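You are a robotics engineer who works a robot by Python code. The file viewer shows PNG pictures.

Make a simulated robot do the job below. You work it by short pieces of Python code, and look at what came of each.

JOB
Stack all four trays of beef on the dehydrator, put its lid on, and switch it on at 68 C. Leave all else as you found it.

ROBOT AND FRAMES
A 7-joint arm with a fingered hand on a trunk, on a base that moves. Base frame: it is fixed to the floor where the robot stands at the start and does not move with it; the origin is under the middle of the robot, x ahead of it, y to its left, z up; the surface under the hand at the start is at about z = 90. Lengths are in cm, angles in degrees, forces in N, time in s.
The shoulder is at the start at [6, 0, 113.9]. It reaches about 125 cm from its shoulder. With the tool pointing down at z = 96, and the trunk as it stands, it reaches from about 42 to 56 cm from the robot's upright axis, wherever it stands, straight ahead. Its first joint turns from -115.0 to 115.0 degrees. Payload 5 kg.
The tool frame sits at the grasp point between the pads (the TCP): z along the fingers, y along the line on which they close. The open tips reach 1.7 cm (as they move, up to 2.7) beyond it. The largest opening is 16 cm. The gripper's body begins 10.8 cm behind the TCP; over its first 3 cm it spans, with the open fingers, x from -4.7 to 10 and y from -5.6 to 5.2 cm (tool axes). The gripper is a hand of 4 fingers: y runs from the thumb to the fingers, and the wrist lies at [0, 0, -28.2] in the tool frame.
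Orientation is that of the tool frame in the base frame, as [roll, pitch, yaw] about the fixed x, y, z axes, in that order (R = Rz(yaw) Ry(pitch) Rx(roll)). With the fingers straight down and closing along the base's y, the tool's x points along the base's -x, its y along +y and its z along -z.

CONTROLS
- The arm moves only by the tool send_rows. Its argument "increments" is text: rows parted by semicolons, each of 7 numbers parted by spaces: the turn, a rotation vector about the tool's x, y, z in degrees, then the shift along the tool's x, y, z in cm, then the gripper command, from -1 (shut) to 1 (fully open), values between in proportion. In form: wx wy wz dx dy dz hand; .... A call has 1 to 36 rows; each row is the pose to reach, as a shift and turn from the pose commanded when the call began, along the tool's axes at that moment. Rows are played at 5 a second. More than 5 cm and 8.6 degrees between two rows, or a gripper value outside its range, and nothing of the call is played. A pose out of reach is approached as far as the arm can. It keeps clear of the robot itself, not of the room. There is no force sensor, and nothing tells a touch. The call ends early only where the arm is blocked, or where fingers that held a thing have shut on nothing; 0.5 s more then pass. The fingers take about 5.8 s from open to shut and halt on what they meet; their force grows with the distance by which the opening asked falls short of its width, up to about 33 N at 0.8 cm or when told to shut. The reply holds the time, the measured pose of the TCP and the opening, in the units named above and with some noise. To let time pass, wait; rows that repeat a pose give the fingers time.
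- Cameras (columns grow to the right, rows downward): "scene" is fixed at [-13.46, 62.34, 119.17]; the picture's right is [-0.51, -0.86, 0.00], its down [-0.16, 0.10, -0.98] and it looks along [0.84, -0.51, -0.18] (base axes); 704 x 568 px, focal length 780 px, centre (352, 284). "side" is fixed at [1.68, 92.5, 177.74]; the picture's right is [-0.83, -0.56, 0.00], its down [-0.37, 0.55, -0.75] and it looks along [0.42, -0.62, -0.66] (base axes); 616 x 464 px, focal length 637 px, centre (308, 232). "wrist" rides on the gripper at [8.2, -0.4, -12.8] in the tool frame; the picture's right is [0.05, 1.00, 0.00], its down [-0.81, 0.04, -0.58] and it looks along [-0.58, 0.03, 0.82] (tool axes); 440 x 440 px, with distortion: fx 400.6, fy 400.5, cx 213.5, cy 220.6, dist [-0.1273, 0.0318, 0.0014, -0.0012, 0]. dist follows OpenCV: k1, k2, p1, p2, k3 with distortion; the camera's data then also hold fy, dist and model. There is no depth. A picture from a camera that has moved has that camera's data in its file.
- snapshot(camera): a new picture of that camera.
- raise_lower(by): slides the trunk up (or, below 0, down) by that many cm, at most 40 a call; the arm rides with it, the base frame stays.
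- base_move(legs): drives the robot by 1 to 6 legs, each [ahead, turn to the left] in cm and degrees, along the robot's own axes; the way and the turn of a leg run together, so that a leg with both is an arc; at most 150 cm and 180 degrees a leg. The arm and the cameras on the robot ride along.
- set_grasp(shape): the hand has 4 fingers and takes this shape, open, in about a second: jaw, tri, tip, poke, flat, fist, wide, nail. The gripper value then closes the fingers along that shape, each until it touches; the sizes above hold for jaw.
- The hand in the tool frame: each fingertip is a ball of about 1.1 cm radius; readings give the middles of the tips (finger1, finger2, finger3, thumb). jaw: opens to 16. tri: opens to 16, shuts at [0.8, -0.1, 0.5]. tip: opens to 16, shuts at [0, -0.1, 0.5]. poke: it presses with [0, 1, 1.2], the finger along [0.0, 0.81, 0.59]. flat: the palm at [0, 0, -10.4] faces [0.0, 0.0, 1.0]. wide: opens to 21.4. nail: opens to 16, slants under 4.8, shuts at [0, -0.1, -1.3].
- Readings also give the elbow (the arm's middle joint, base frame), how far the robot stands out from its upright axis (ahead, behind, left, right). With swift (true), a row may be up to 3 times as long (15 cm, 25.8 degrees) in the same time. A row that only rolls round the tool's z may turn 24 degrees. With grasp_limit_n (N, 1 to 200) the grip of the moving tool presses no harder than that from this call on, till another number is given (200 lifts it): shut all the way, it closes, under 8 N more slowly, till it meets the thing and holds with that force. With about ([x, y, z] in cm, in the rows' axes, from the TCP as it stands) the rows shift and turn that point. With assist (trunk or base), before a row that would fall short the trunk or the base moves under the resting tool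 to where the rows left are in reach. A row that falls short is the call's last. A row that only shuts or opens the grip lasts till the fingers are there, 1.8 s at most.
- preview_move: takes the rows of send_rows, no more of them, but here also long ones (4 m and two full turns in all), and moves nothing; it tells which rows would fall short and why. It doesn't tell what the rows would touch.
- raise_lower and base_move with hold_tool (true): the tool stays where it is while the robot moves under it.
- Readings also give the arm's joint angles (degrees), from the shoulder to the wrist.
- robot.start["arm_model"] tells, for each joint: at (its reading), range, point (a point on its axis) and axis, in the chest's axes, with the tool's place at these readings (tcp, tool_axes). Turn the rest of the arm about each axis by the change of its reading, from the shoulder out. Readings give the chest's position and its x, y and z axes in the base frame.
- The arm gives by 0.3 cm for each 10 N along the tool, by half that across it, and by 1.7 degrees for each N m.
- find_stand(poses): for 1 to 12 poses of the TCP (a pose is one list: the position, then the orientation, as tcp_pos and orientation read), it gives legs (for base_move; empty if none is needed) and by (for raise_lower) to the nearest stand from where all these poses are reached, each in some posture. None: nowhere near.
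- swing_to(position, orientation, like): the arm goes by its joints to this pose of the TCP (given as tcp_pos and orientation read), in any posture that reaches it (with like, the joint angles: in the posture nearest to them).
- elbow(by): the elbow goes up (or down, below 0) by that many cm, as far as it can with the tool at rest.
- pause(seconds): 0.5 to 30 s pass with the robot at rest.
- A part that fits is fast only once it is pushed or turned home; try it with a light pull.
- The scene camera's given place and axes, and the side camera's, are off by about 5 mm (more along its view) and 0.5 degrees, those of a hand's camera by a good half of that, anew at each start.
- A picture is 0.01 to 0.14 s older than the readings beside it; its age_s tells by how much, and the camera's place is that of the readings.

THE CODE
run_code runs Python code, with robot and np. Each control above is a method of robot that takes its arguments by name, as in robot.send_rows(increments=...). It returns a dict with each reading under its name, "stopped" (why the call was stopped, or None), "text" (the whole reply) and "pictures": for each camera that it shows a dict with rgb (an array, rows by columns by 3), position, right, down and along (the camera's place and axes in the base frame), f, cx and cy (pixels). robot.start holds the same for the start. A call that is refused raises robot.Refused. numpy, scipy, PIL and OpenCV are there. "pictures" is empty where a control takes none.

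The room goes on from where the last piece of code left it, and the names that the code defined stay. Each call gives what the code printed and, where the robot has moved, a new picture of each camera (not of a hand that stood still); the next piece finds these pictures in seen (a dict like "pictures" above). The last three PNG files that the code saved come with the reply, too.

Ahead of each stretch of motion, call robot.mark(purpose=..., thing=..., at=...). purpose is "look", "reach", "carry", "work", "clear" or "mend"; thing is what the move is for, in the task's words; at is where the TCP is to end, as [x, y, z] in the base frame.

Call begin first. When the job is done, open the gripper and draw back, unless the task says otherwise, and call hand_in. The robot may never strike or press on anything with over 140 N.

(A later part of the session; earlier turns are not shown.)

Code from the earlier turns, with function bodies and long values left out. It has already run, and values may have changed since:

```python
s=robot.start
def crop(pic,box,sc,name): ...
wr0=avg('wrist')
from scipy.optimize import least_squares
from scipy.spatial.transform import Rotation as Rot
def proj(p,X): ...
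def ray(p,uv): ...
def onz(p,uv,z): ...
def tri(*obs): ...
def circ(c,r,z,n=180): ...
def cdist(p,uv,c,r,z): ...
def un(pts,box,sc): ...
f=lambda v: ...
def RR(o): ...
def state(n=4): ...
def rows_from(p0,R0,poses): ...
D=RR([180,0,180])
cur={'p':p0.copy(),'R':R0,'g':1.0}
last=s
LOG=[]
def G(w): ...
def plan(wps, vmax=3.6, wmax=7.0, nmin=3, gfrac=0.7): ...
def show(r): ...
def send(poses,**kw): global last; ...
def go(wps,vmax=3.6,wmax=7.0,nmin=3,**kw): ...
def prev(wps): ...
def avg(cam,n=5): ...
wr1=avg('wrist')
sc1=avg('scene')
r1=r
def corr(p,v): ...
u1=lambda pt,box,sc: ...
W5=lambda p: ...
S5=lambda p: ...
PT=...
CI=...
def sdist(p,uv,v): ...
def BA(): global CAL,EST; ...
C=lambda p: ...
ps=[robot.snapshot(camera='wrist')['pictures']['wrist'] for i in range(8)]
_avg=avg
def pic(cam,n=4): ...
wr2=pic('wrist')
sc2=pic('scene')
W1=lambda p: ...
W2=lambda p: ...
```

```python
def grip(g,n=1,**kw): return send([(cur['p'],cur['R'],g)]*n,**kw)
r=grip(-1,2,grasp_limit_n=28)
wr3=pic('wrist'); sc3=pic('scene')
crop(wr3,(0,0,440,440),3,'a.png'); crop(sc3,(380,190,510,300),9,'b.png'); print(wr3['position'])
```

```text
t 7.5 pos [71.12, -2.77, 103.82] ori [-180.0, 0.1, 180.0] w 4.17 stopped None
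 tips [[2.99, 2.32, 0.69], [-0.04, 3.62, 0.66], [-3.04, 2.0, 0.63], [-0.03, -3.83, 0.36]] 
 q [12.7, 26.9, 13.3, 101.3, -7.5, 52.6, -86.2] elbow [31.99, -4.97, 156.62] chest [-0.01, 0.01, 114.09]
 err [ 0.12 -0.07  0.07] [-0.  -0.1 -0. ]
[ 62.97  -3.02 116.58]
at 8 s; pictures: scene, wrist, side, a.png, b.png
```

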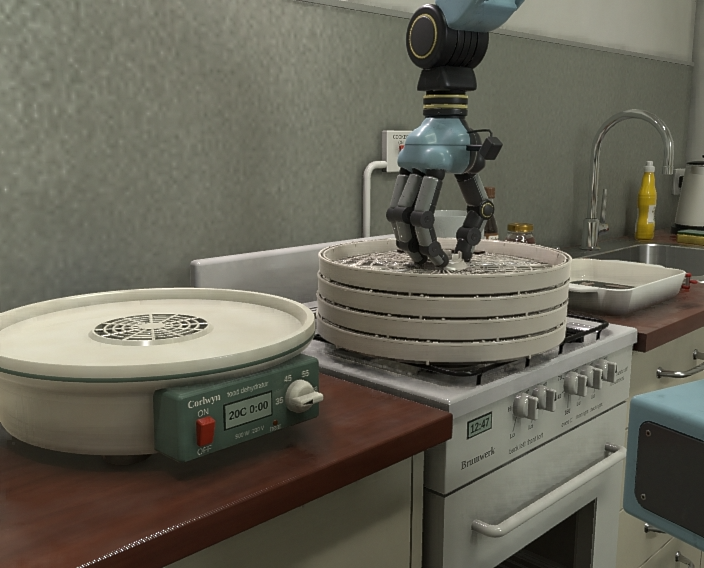

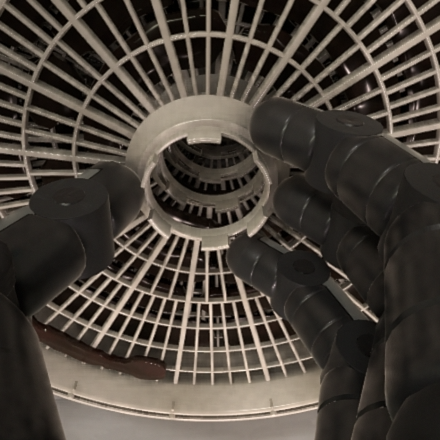

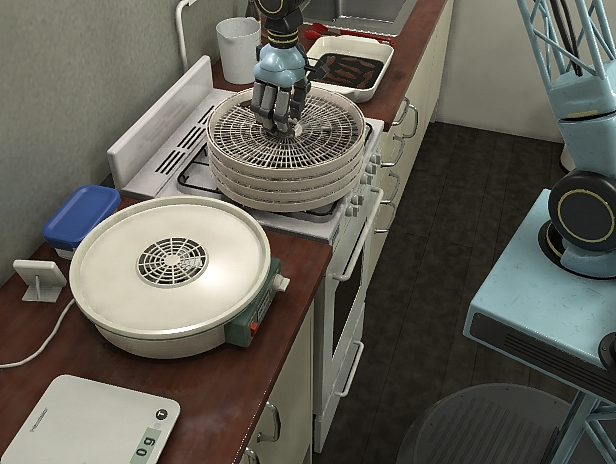

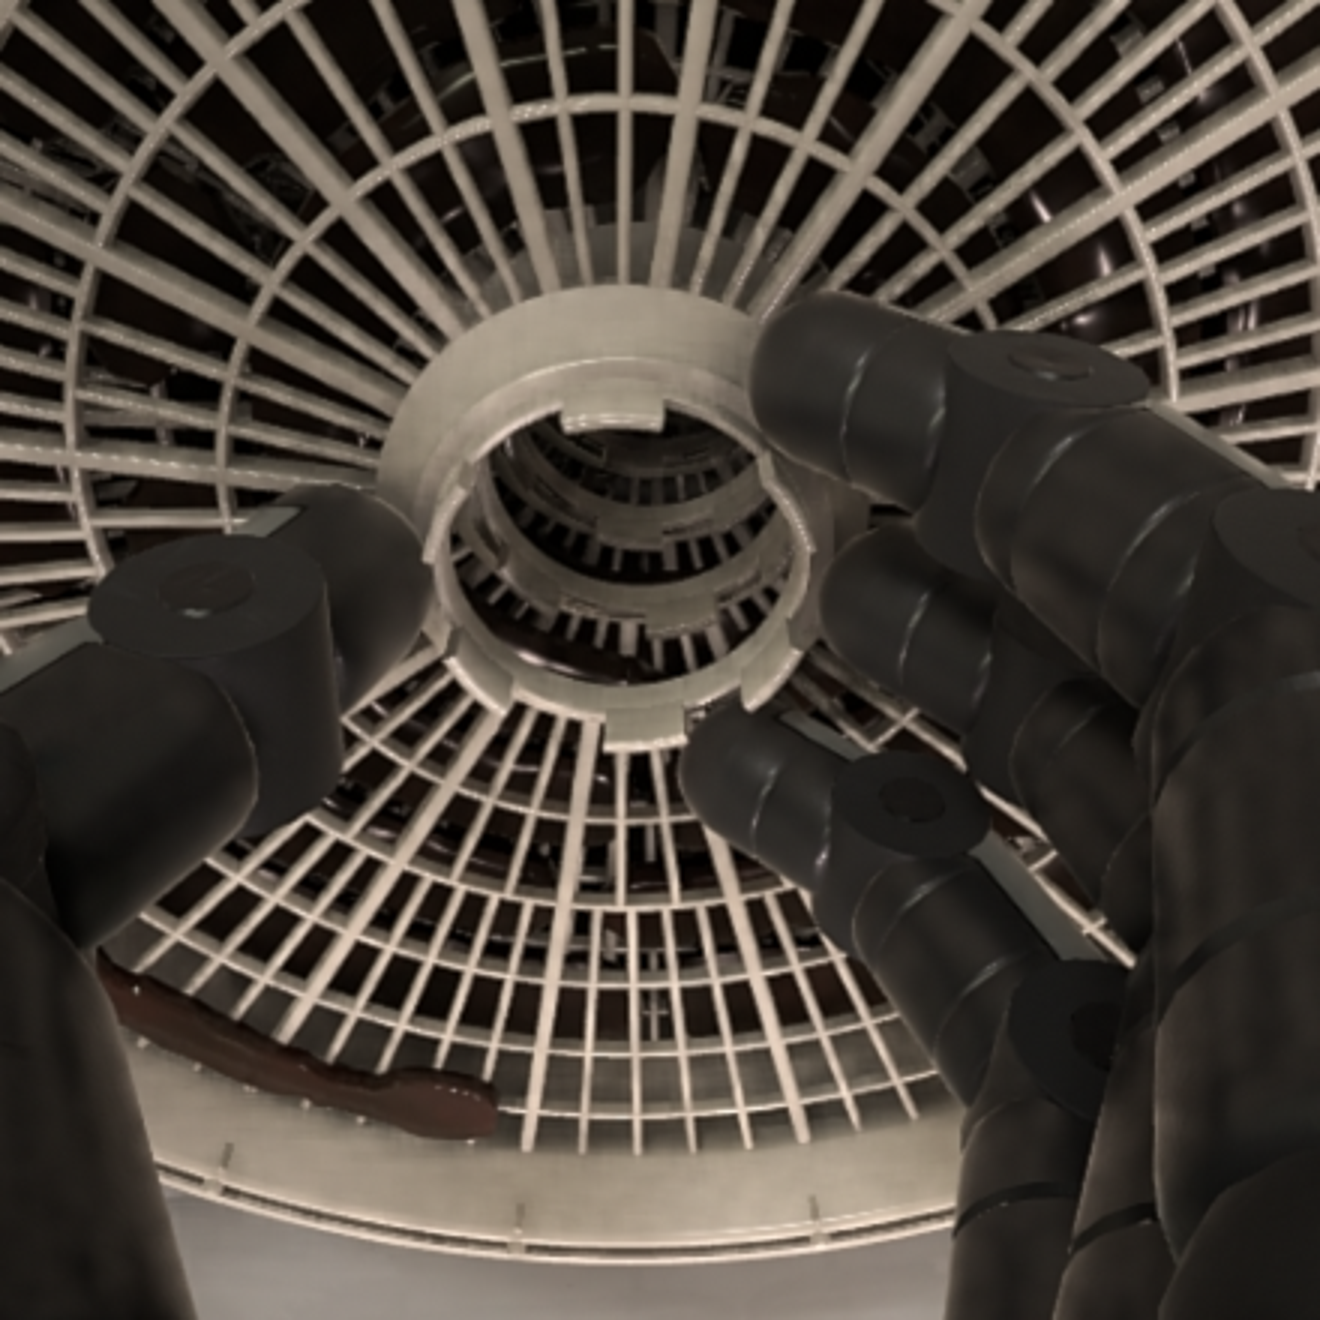

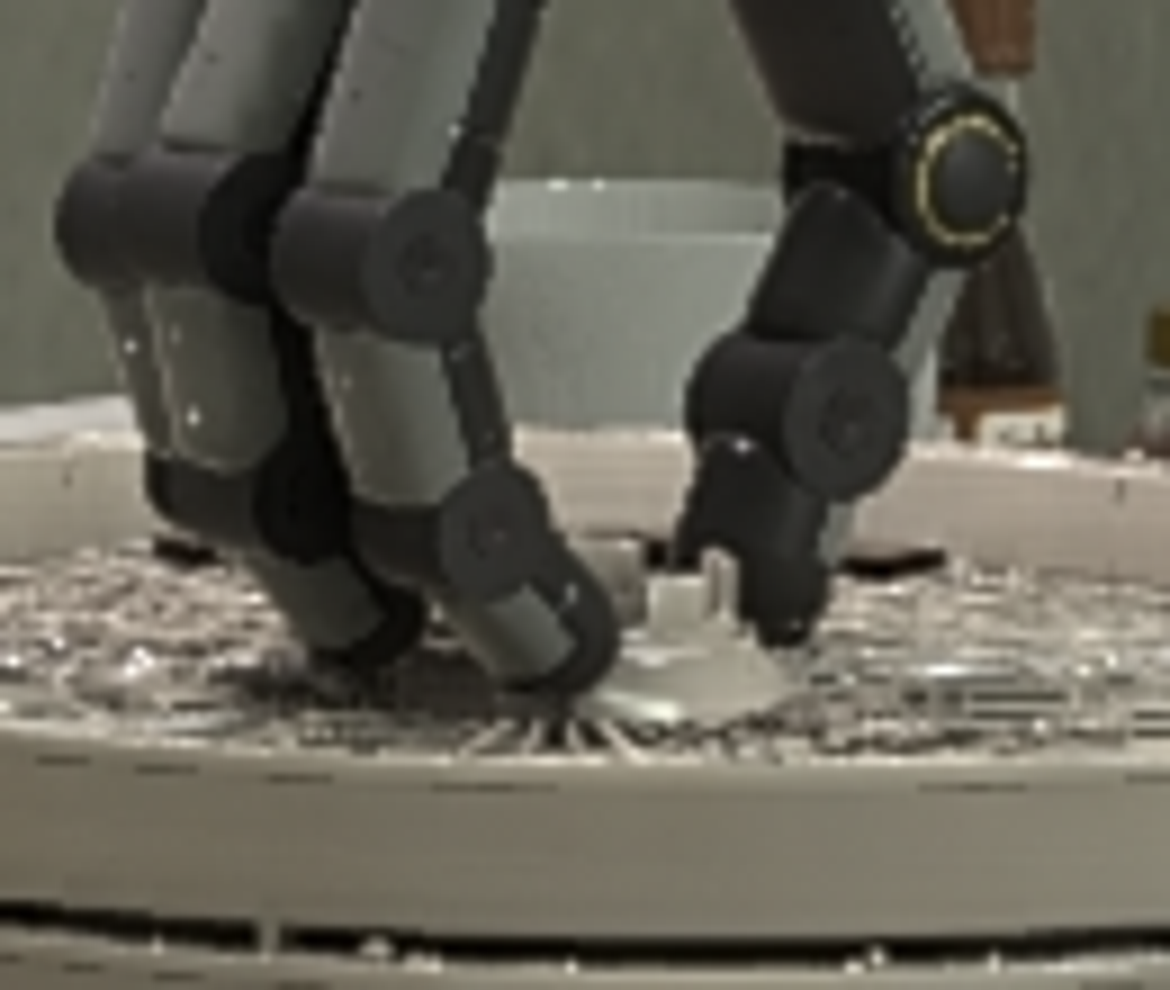

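```python
robot.mark(purpose='carry',thing='first tray of beef',at=[65.5,39.6,102.5])
r=go([([71,-2.7,107.75],D,-1)],vmax=1.5)
wr4=pic('wrist'); sc4=pic('scene'); sd4=pic('side')
crop(wr4,(0,0,440,440),3,'a.png'); crop(sc4,(300,190,590,380),5,'b.png'); print(wr4['position'])
```

```text
t 8.8 pos [71.04, -2.64, 107.52] ori [-179.9, 0.2, 180.0] w 2.73 stopped stopped in row 5: the held thing left the tool; the commanded pose is now the measured one
 tips [[3.06, 1.67, 0.61], [-0.04, 3.0, 0.77], [-3.01, 1.46, 0.55], [-0.02, -3.01, 0.42]] 
 q [12.9, 24.7, 13.7, 99.7, -6.9, 56.4, -86.6] elbow [30.15, -4.29, 157.66] chest [-0.04, 0.01, 114.09]
 err [ 0.04  0.06 -0.23] [-0.1 -0.2 -0. ]
time_s: 8.8
tcp_pos: [71.04, -2.64, 107.52]
orientation: [-179.9, 0.2, 180.0]
grip_width: 2.73
shape: jaw
fingertips: [[3.06, 1.67, 0.61], [-0.04, 3.0, 0.77], [-3.01, 1.46, 0.55], [-0.02, -3.01, 0.42]]
joint angles: [12.9, 24.7, 13.7, 99.7, -6.9, 56.4, -86.6]
elbow: [30.15, -4.29, 157.66]
joints allow a turn about the tool's z of: [310.0, -130.0]
trunk travel left (down, up): [-49.4, 49.6]
robot x, y, heading: [-0.19, -0.25, -0.2]
stands out: [76.4, 31.0, 38.9, 35.0]
chest position: [-0.04, 0.01, 114.09]
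chest axes: [[1.0, 0.0, 0.0002], [0.0, 1.0, -0.0001], [-0.0002, 0.0001, 1.0]]
stopped in row 5: the held thing left the tool; the commanded pose is now the measured one
[ 62.91  -2.93 120.23]
at 10 s; pictures: scene, wrist, side, a.png, b.png
```

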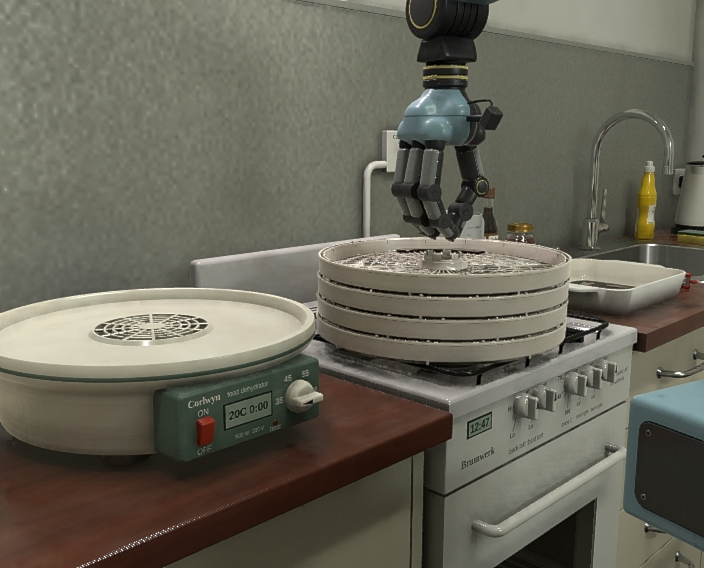

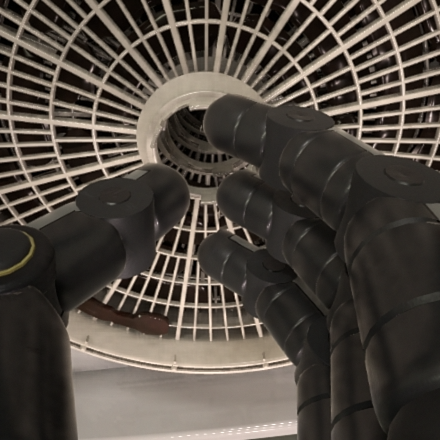

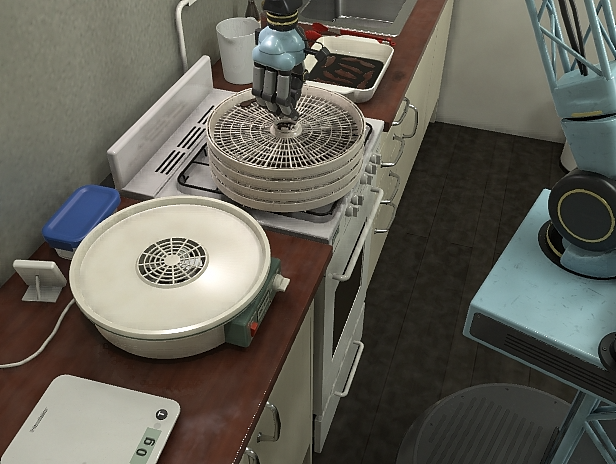

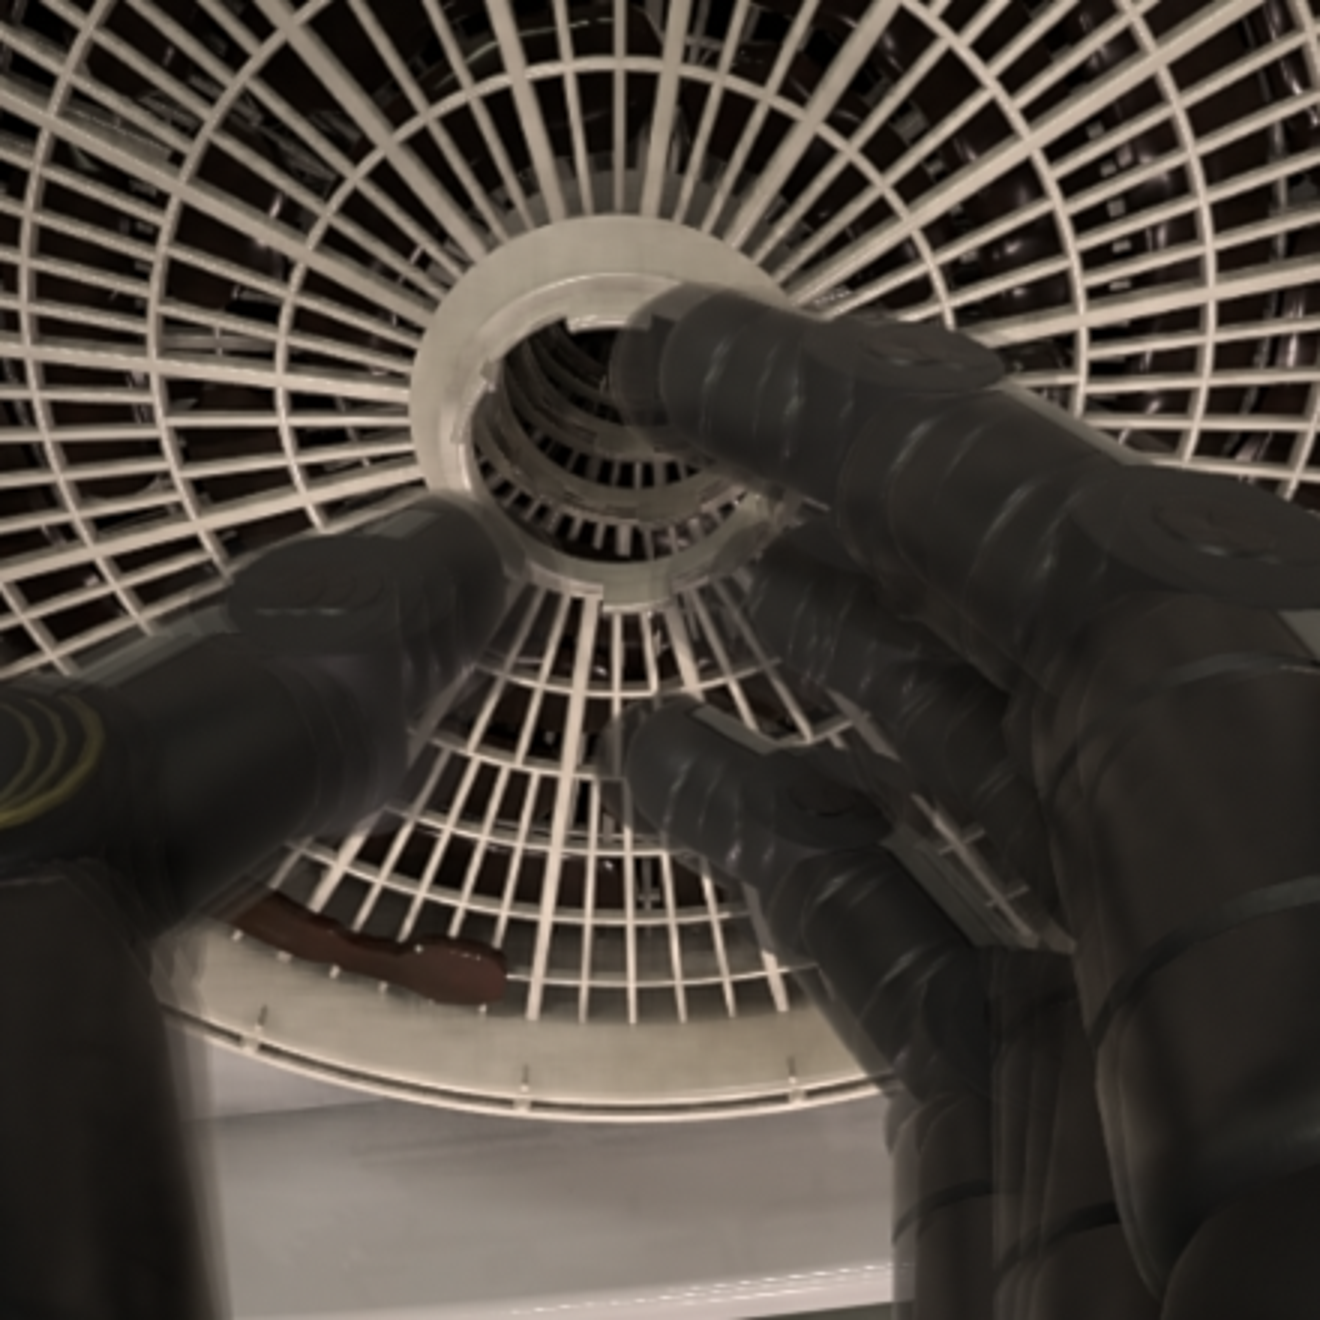

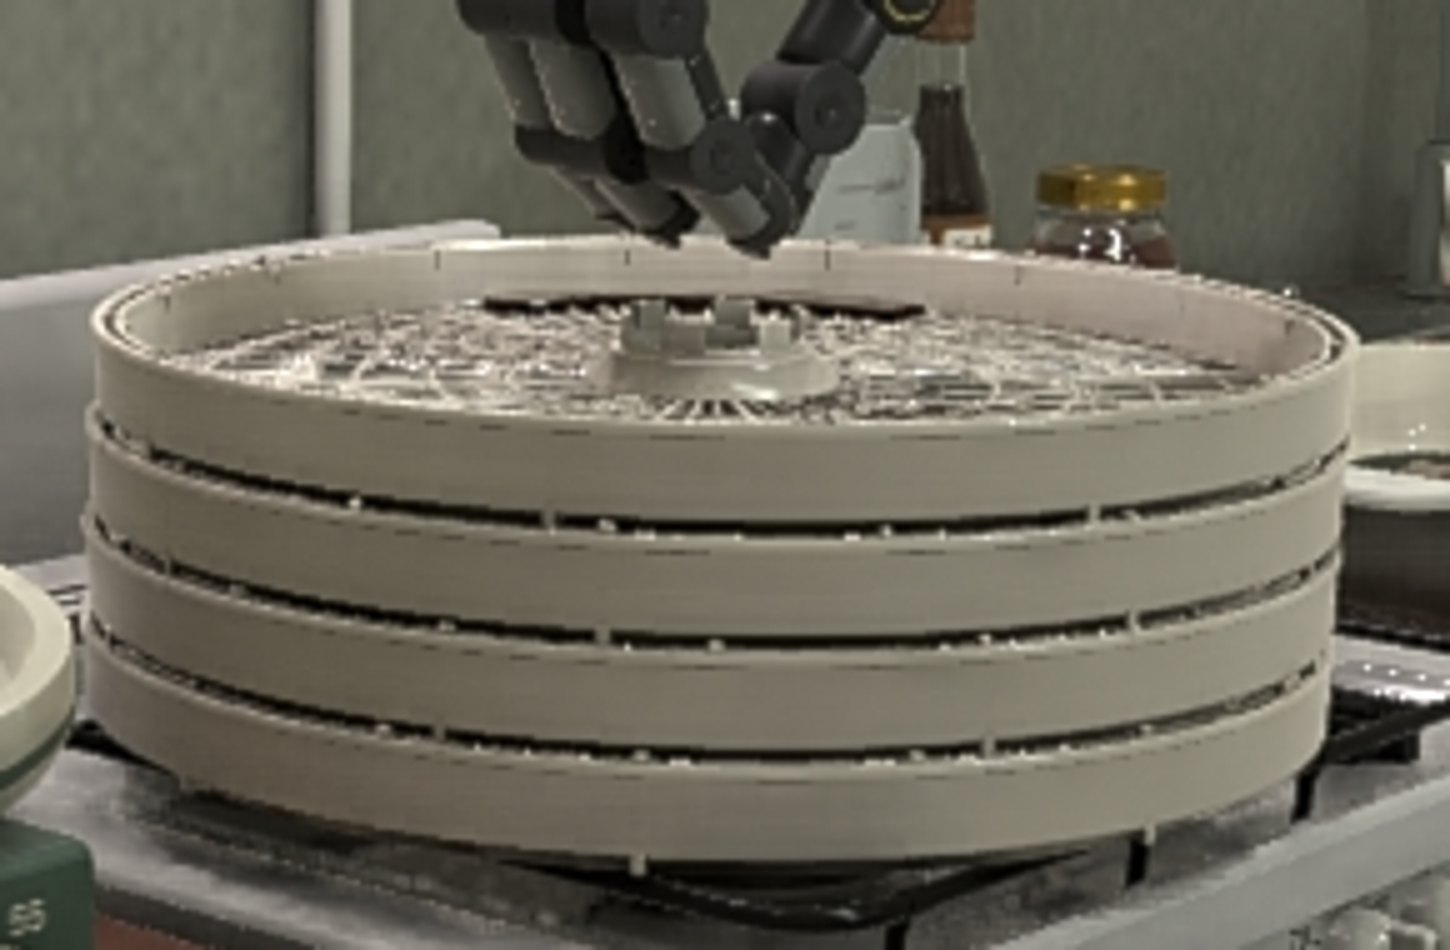

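```python
wr5=pic('wrist'); sc5=pic('scene'); sd5=pic('side')
A0=np.c_[wr0['right'],wr0['down'],wr0['along']]
Rt0=Rot.from_matrix(np.array(s['arm_model']['tool_axes']).T)
CAMR=Rt0.inv()*Rot.from_matrix(A0)
def toolR(p): return Rot.from_matrix(np.c_[p['right'],p['down'],p['along']])*CAMR.inv()
offs=[toolR(p).inv().apply(p['position']-np.array(r_['tcp_pos'])) for p,r_ in((wr0,s),(wr1,LOG[0]),(wr2,LOG[1]),(wr3,LOG[2]),(wr4,LOG[3]))]
print(np.array(offs)); CAMO=np.mean(offs,0)
def tool(p): R=toolR(p); return p['position']-R.apply(CAMO),R
for p in(wr2,wr3,wr5): print(tool(p)[0],tool(p)[1].as_euler('xyz',degrees=True))
def ontoolx(p,uv,w,x):
    t,R=tool(w); c=C(p); o=R.inv().apply(c['position']-t); d=R.inv().apply(ray(c,uv)[0]); return o+d*(x-o[0])/d[0]
print('thumb knuckle',ontoolx(sc3,u1((850,428),(380,190),9),wr3,1.35),ontoolx(sc4,u1((830,108),(300,190),5),wr5,1.35))
print('finger knuckle',ontoolx(sc3,u1((495,533),(380,190),9),wr3,4.25),ontoolx(sc4,u1((722,157),(300,190),5),wr5,4.25))
print('nail',ontoolx(sc4,u1((760,258),(300,190),5),wr5,3),ontoolx(sc1,u1((515,511),(360,130),8),wr1,3),ontoolx(sc3,u1((790,646),(380,190),9),wr3,0))
def fitc(p,uv,v0,free):
    v0=np.array(v0,float)
    def f(x): v=v0.copy(); v[free]=x; return sdist(C(p),uv,v)
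    q=least_squares(f,v0[free]); v0[free]=q.x; return v0,q.fun.std()
print(fitc(wr3,un([(613,414),(460,487),(426,560),(815,550),(778,480),(604,752),(686,745),(502,714),(445,660),(750,710),(802,655)],(0,0),3),EST['teeth'],[0,1]))
print(fitc(wr4,un([(410,400),(615,213),(470,275),(760,262),(425,480)],(0,0),3),EST['cone'],[0,1]))
crop(sc5,(385,160,505,280),10,'a.png')
```

```text
[[  8.02  -0.31 -12.67]
 [  8.2   -0.18 -12.8 ]
 [  8.14  -0.41 -12.71]
 [  8.13  -0.26 -12.77]
 [  8.14  -0.3  -12.7 ]]
[ 71.1   -2.75 103.81] [-179.91    0.06  179.96]
[ 71.12  -2.74 103.87] [-179.99    0.1   179.94]
[ 71.02  -2.65 107.49] [-179.96   -0.05  179.98]
thumb knuckle [ 1.35 -4.65 -1.77] [ 1.35 -3.04 -1.82]
finger knuckle [ 4.25  4.3  -1.14] [ 4.25  2.87 -1.06]
nail [3.   0.54 1.88] [3.   5.46 1.88] [ 0.   -4.73  1.82]
(array([ 70.95,  -2.93,   2.46, 103.82]), np.float64(0.43951637040918373))
(array([ 70.99,  -2.95,   3.45, 101.85]), np.float64(0.5954158706469348))
at 10 s; pictures: a.png
```

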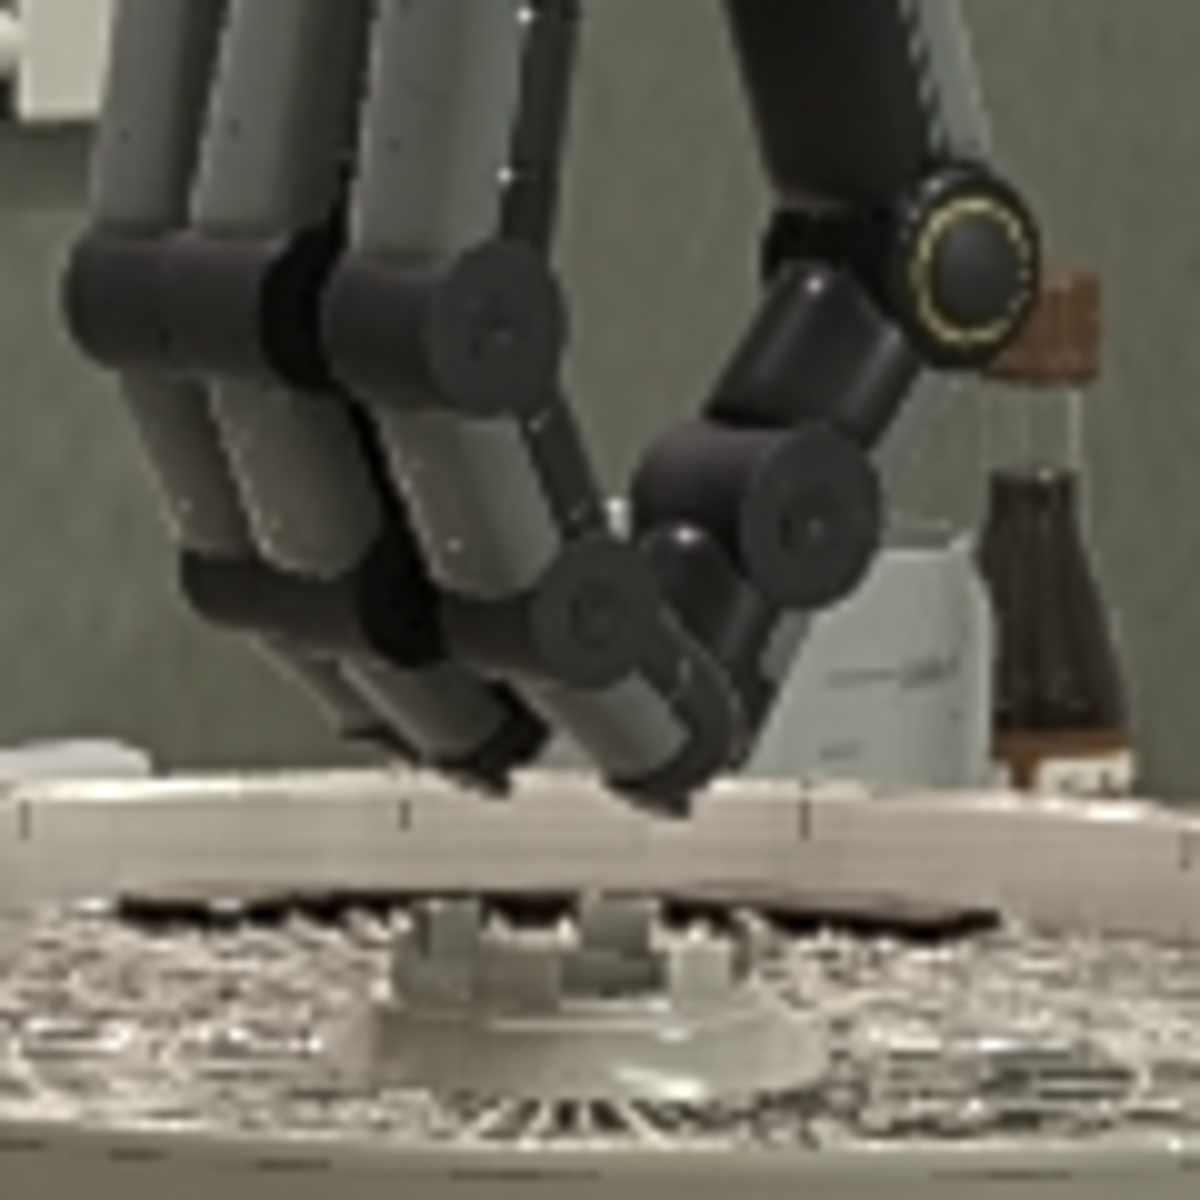

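```python
def sync(w=None):
    w=w or pic('wrist',1); t,R=tool(w); cur.update(p=t,R=R); return t
sync(wr5)
DT=Rot.from_rotvec([10,0,0],degrees=True)*D
robot.mark(purpose='mend',thing='first tray of beef',at=[70.97,-0.37,103.3])
r=go([([70.97,-0.5,106.2],DT,G(1.3)),([70.97,-0.37,104.1],DT,G(1.3))],vmax=1.0,wmax=4)
wr6=pic('wrist'); sc6=pic('scene')
crop(wr6,(0,0,440,440),3,'a.png'); crop(sc6,(380,190,510,300),9,'b.png'); print(tool(wr6)[0],tool(wr6)[1].as_euler('xyz',degrees=True))
```

```text
t 11.8 pos [71.03, -0.45, 104.18] ori [170.1, 0.3, 179.9] w 1.18 stopped None
 tips [[2.95, 1.72, 0.72], [-0.03, 1.7, 0.7], [-2.96, 1.66, 0.58], [0.06, -1.91, 0.42]] 
 q [18.2, 27.2, 17.7, 101.6, 2.4, 52.4, -93.8] elbow [31.71, -6.97, 156.53] chest [-0.01, 0.01, 114.09]
 err [ 0.06 -0.08  0.08] [-0.1 -0.3 -0.1]
[ 70.94  -0.49 104.13] [170.14   0.33 179.86]
at 12 s; pictures: scene, wrist, side, a.png, b.png
```

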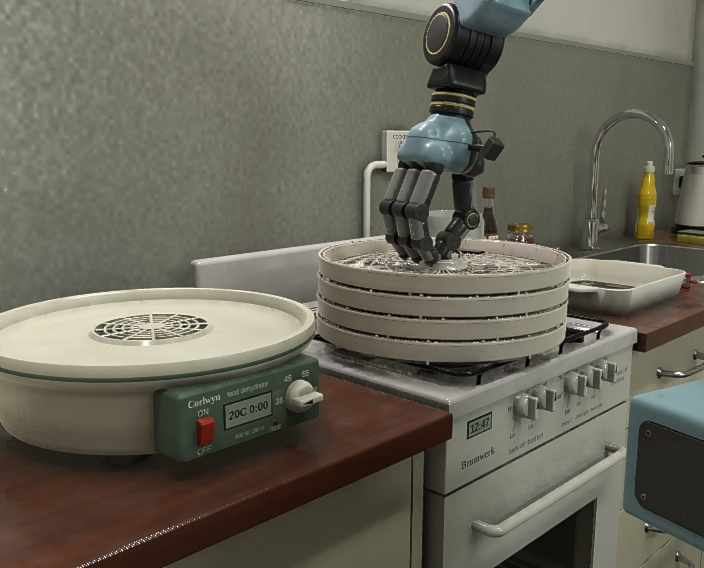

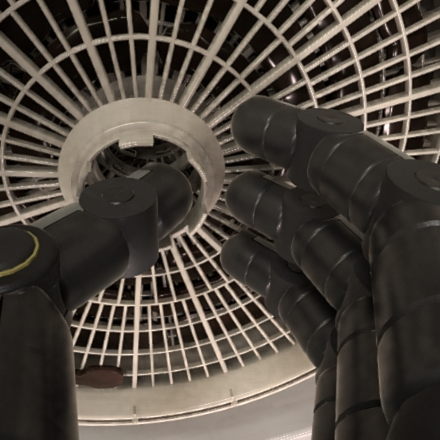

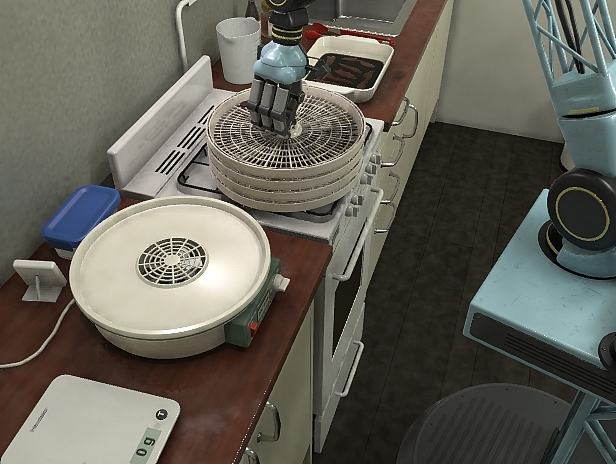

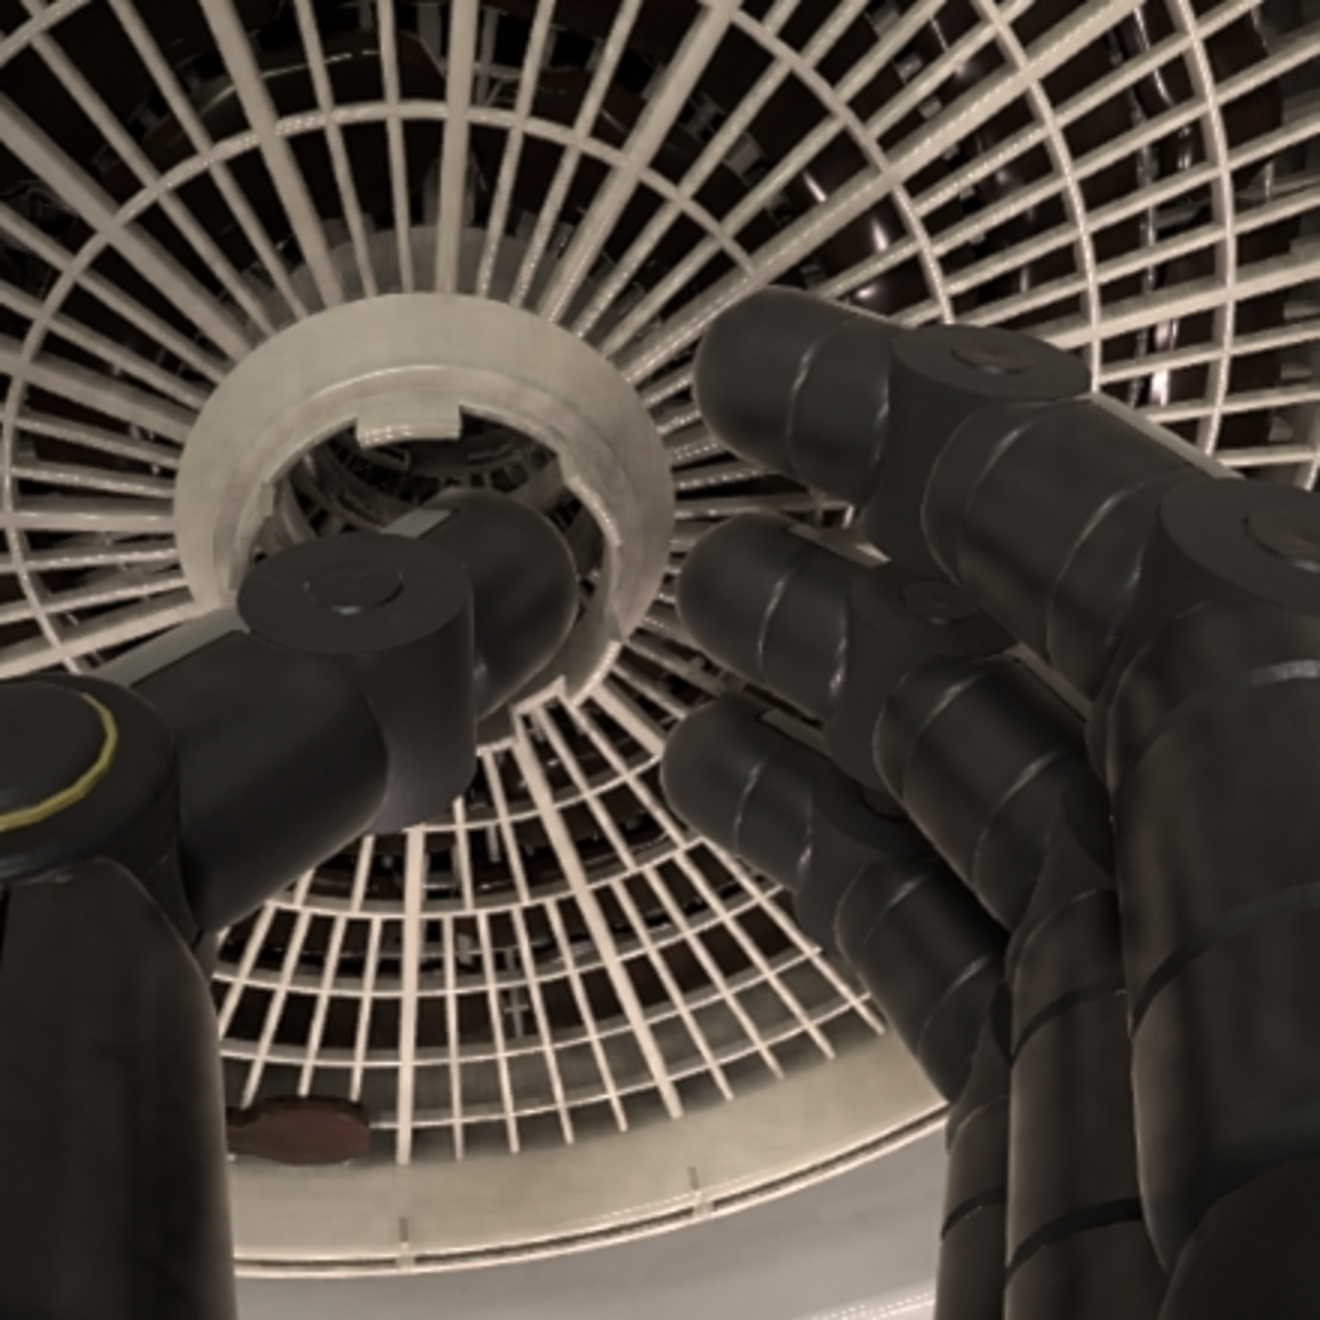

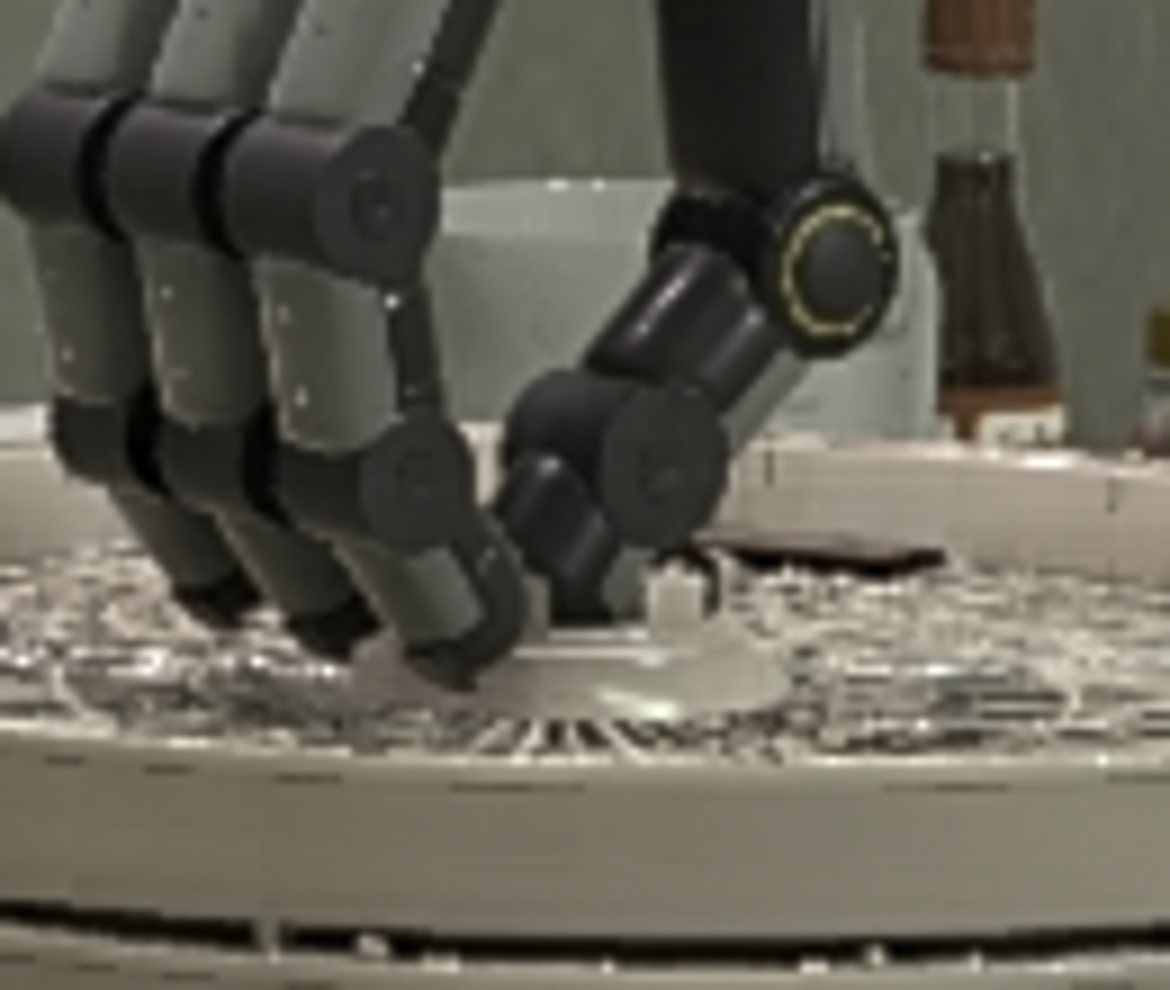

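```python
r=send([([70.97,-0.3,103.65],DT,G(1.3)),([70.97,-0.25,103.25],DT,G(1.3))])
w_=pic('wrist',1); print(tool(w_)[0],tool(w_)[1].as_euler('xyz',degrees=True))
r=grip(-1,2,grasp_limit_n=200)
wr7=pic('wrist'); sc7=pic('scene')
crop(wr7,(0,0,440,440),3,'a.png'); crop(sc7,(300,190,590,380),5,'b.png'); print(tool(wr7)[0],tool(wr7)[1].as_euler('xyz',degrees=True))
```

```text
t 12.5 pos [71.03, -0.35, 103.34] ori [170.1, 0.3, 179.9] w 1.17 stopped None
 tips [[2.98, 1.72, 0.63], [-0.03, 1.7, 0.7], [-2.96, 1.66, 0.58], [0.06, -1.91, 0.42]] 
 q [18.0, 27.8, 17.6, 101.8, 2.3, 51.7, -93.7] elbow [31.92, -6.96, 156.33] chest [-0.02, 0.01, 114.1]
 err [ 0.06 -0.1   0.09] [-0.1 -0.3 -0.1]
[ 71.07  -0.31 103.47] [170.08   0.26 179.91]
t 14.1 pos [70.95, -0.42, 103.42] ori [169.8, 0.3, 179.8] w 0.0 stopped None
 tips [[2.99, 0.13, 0.21], [-0.01, 1.24, 0.7], [-3.01, -0.14, 0.05], [-0.01, -0.81, 0.23]] 
 q [18.3, 27.8, 17.7, 101.7, 2.6, 51.7, -93.9] elbow [31.94, -7.22, 156.04] chest [-0.03, -0.0, 114.09]
 err [-0.02 -0.17  0.17] [ 0.2 -0.3 -0.2]
[ 71.19  -0.29 103.39] [169.8    0.36 179.8 ]
at 14 s; pictures: scene, wrist, side, a.png, b.png
```

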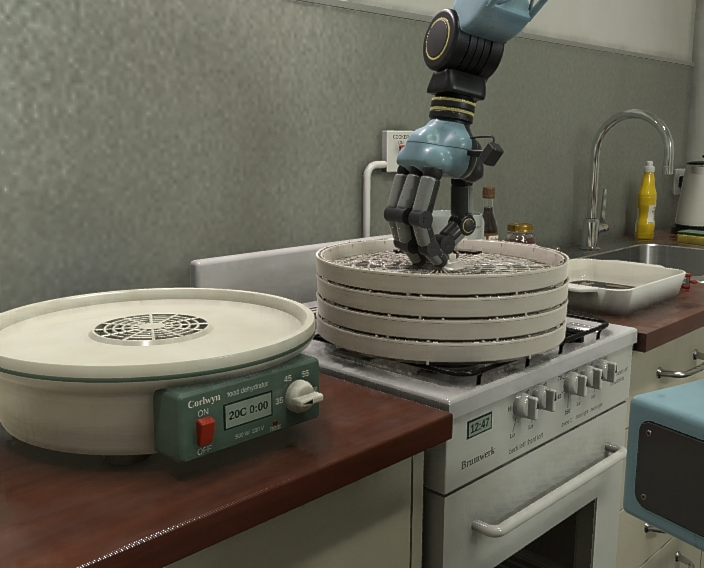

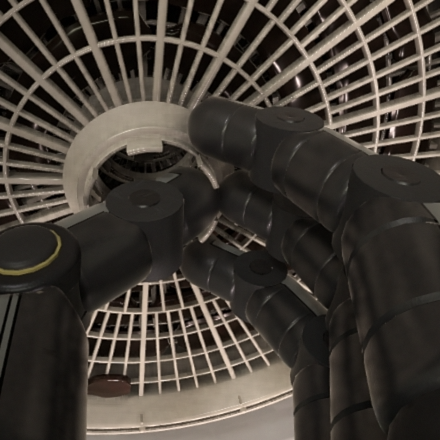

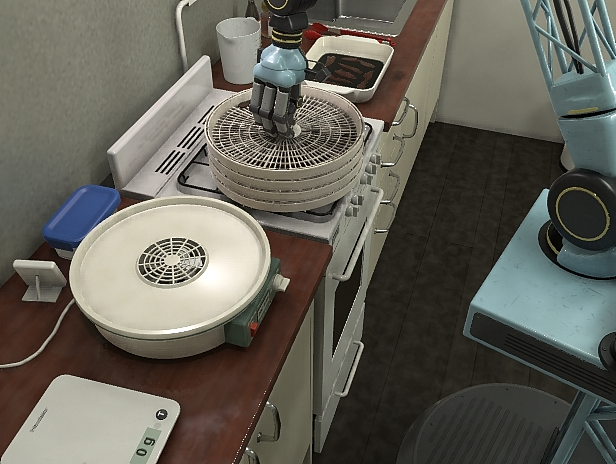

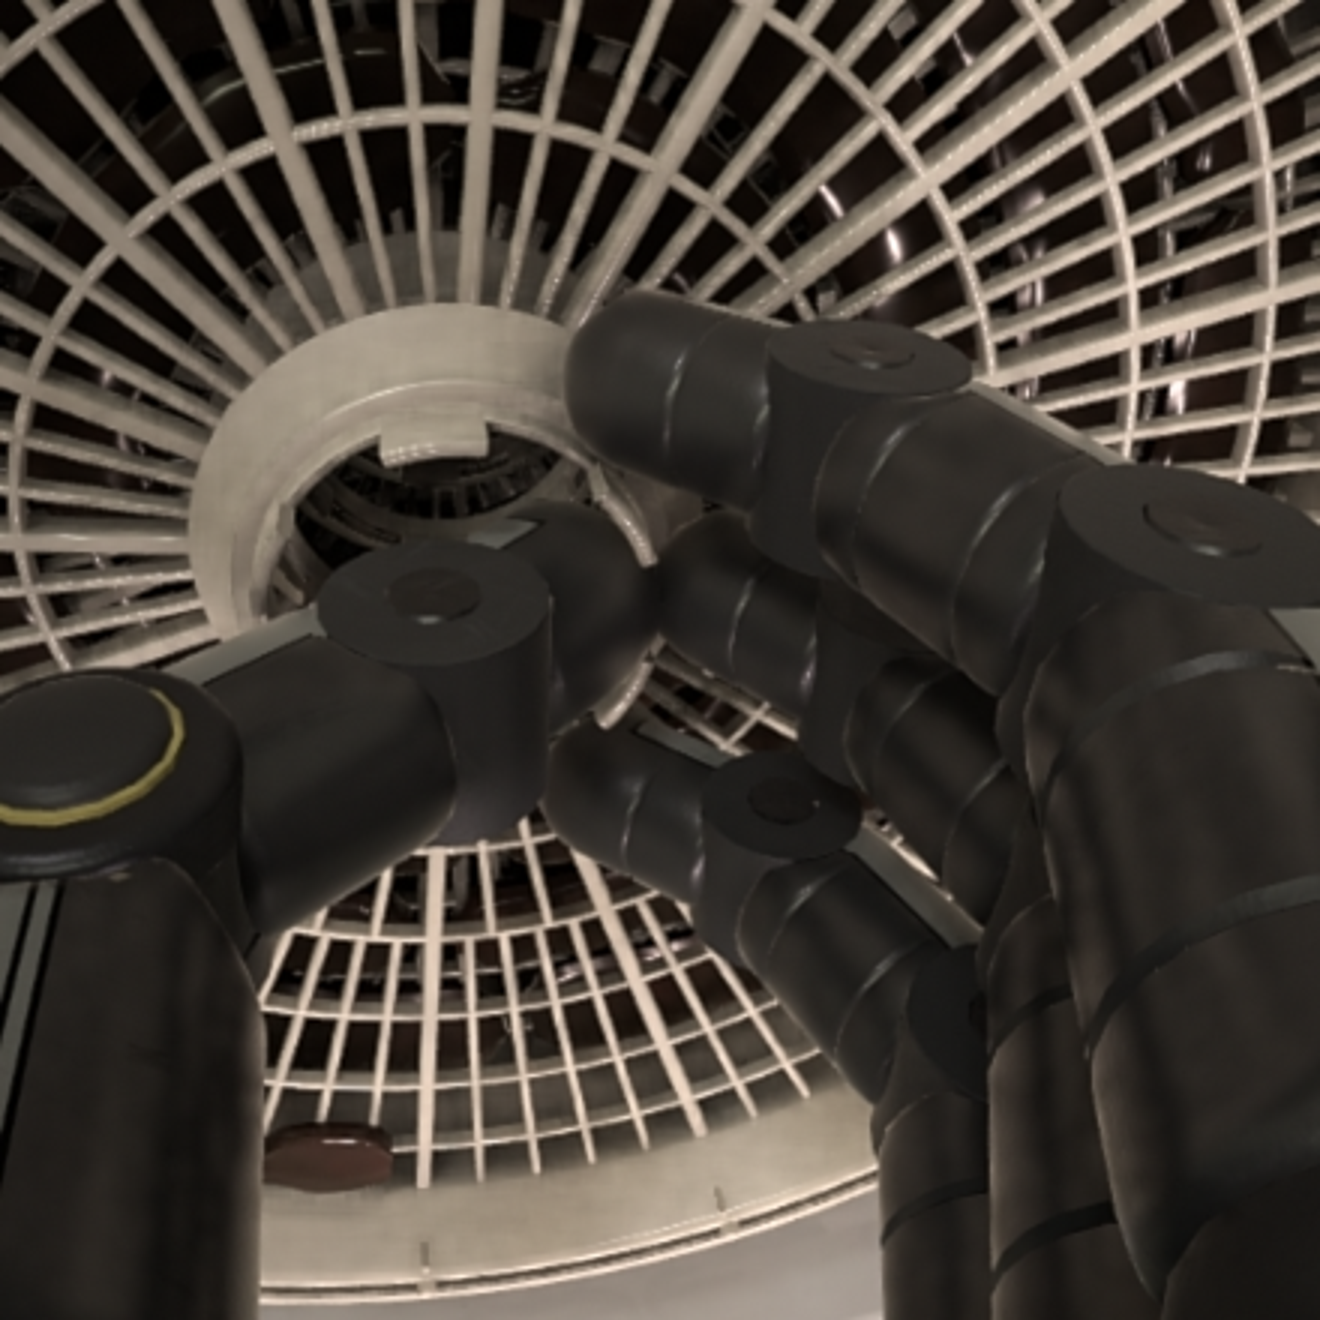

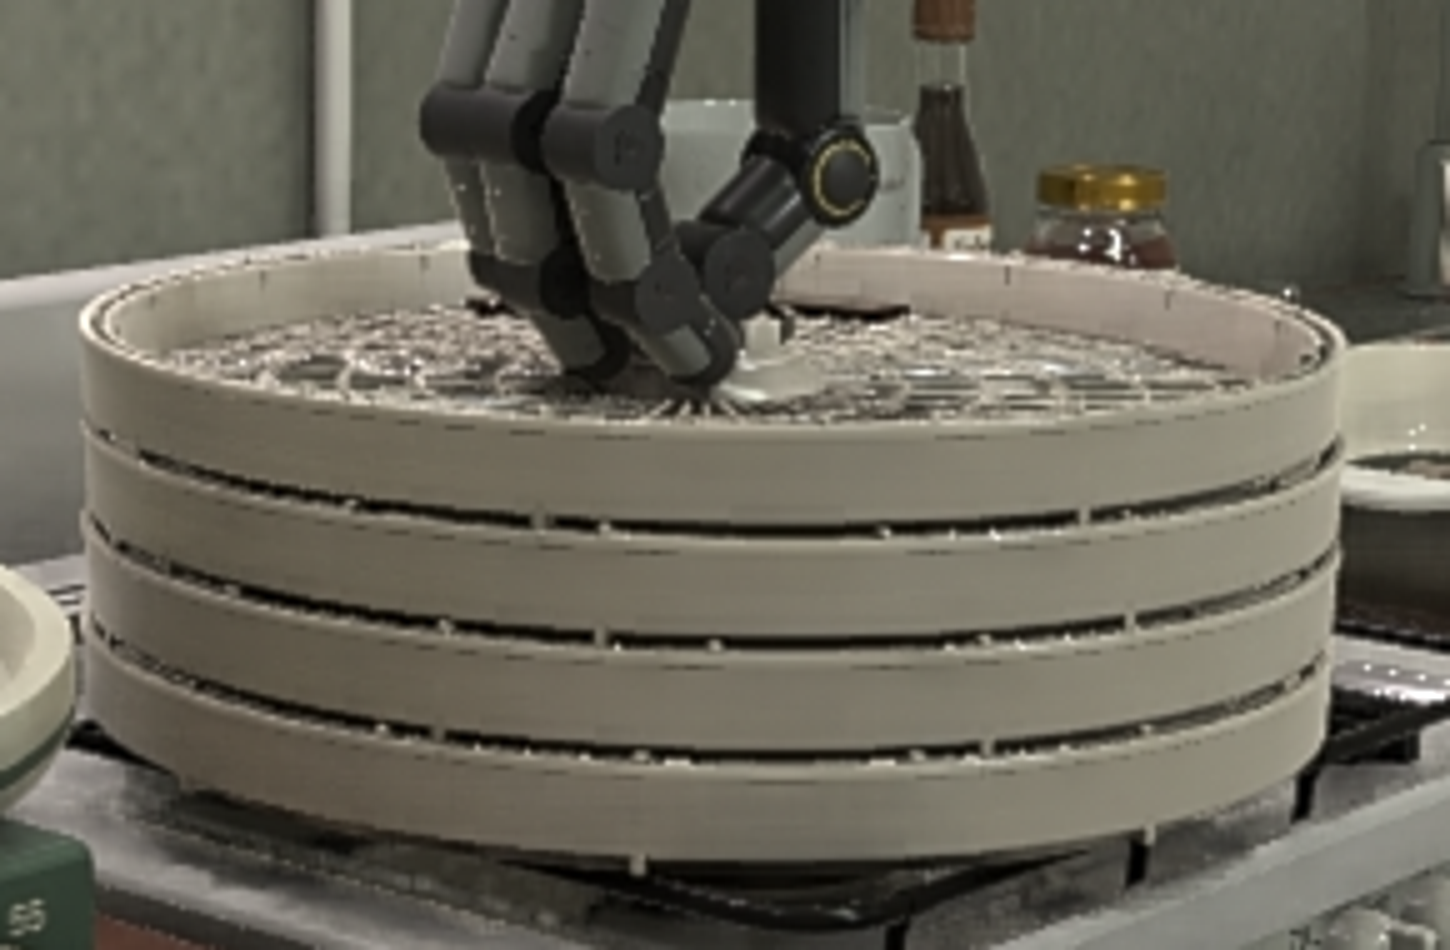

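```python
v,e=fitc(wr7,un([(188,530),(440,302),(250,382),(565,328),(215,630),(330,325)],(0,0),3),EST['cone'],[0,1]); print(v,e)
v2,e=fitc(wr7,un([(188,530),(440,302),(250,382),(565,328),(215,630),(330,325)],(0,0),3),EST['cone'],[0,1,3]); print(v2,e)
v3,e=fitc(wr7,un([(430,114),(12,480),(60,650),(165,215),(720,215),(430,850),(60,335)],(0,0),3),EST['ring1'],[0,1,3]); print(v3,e)
t,R=tool(wr7); X=t+R.apply(last['fingertips']); print(np.c_[np.linalg.norm(X[:,:2]-v[:2],axis=1),X[:,2]])
crop(wr7,(150,130,270,260),9,'a.png')
```

```text
[ 71.11  -2.49   3.45 101.85] 0.6064042299208002
[ 71.21  -2.54   3.45 101.56] 0.2956692755089561
[ 71.34  -2.46   5.68 101.42] 1.196579310490795
[[  3.75 103.19]
 [  3.54 102.93]
 [  3.71 103.34]
 [  1.44 103.02]]
at 14 s; pictures: a.png
```

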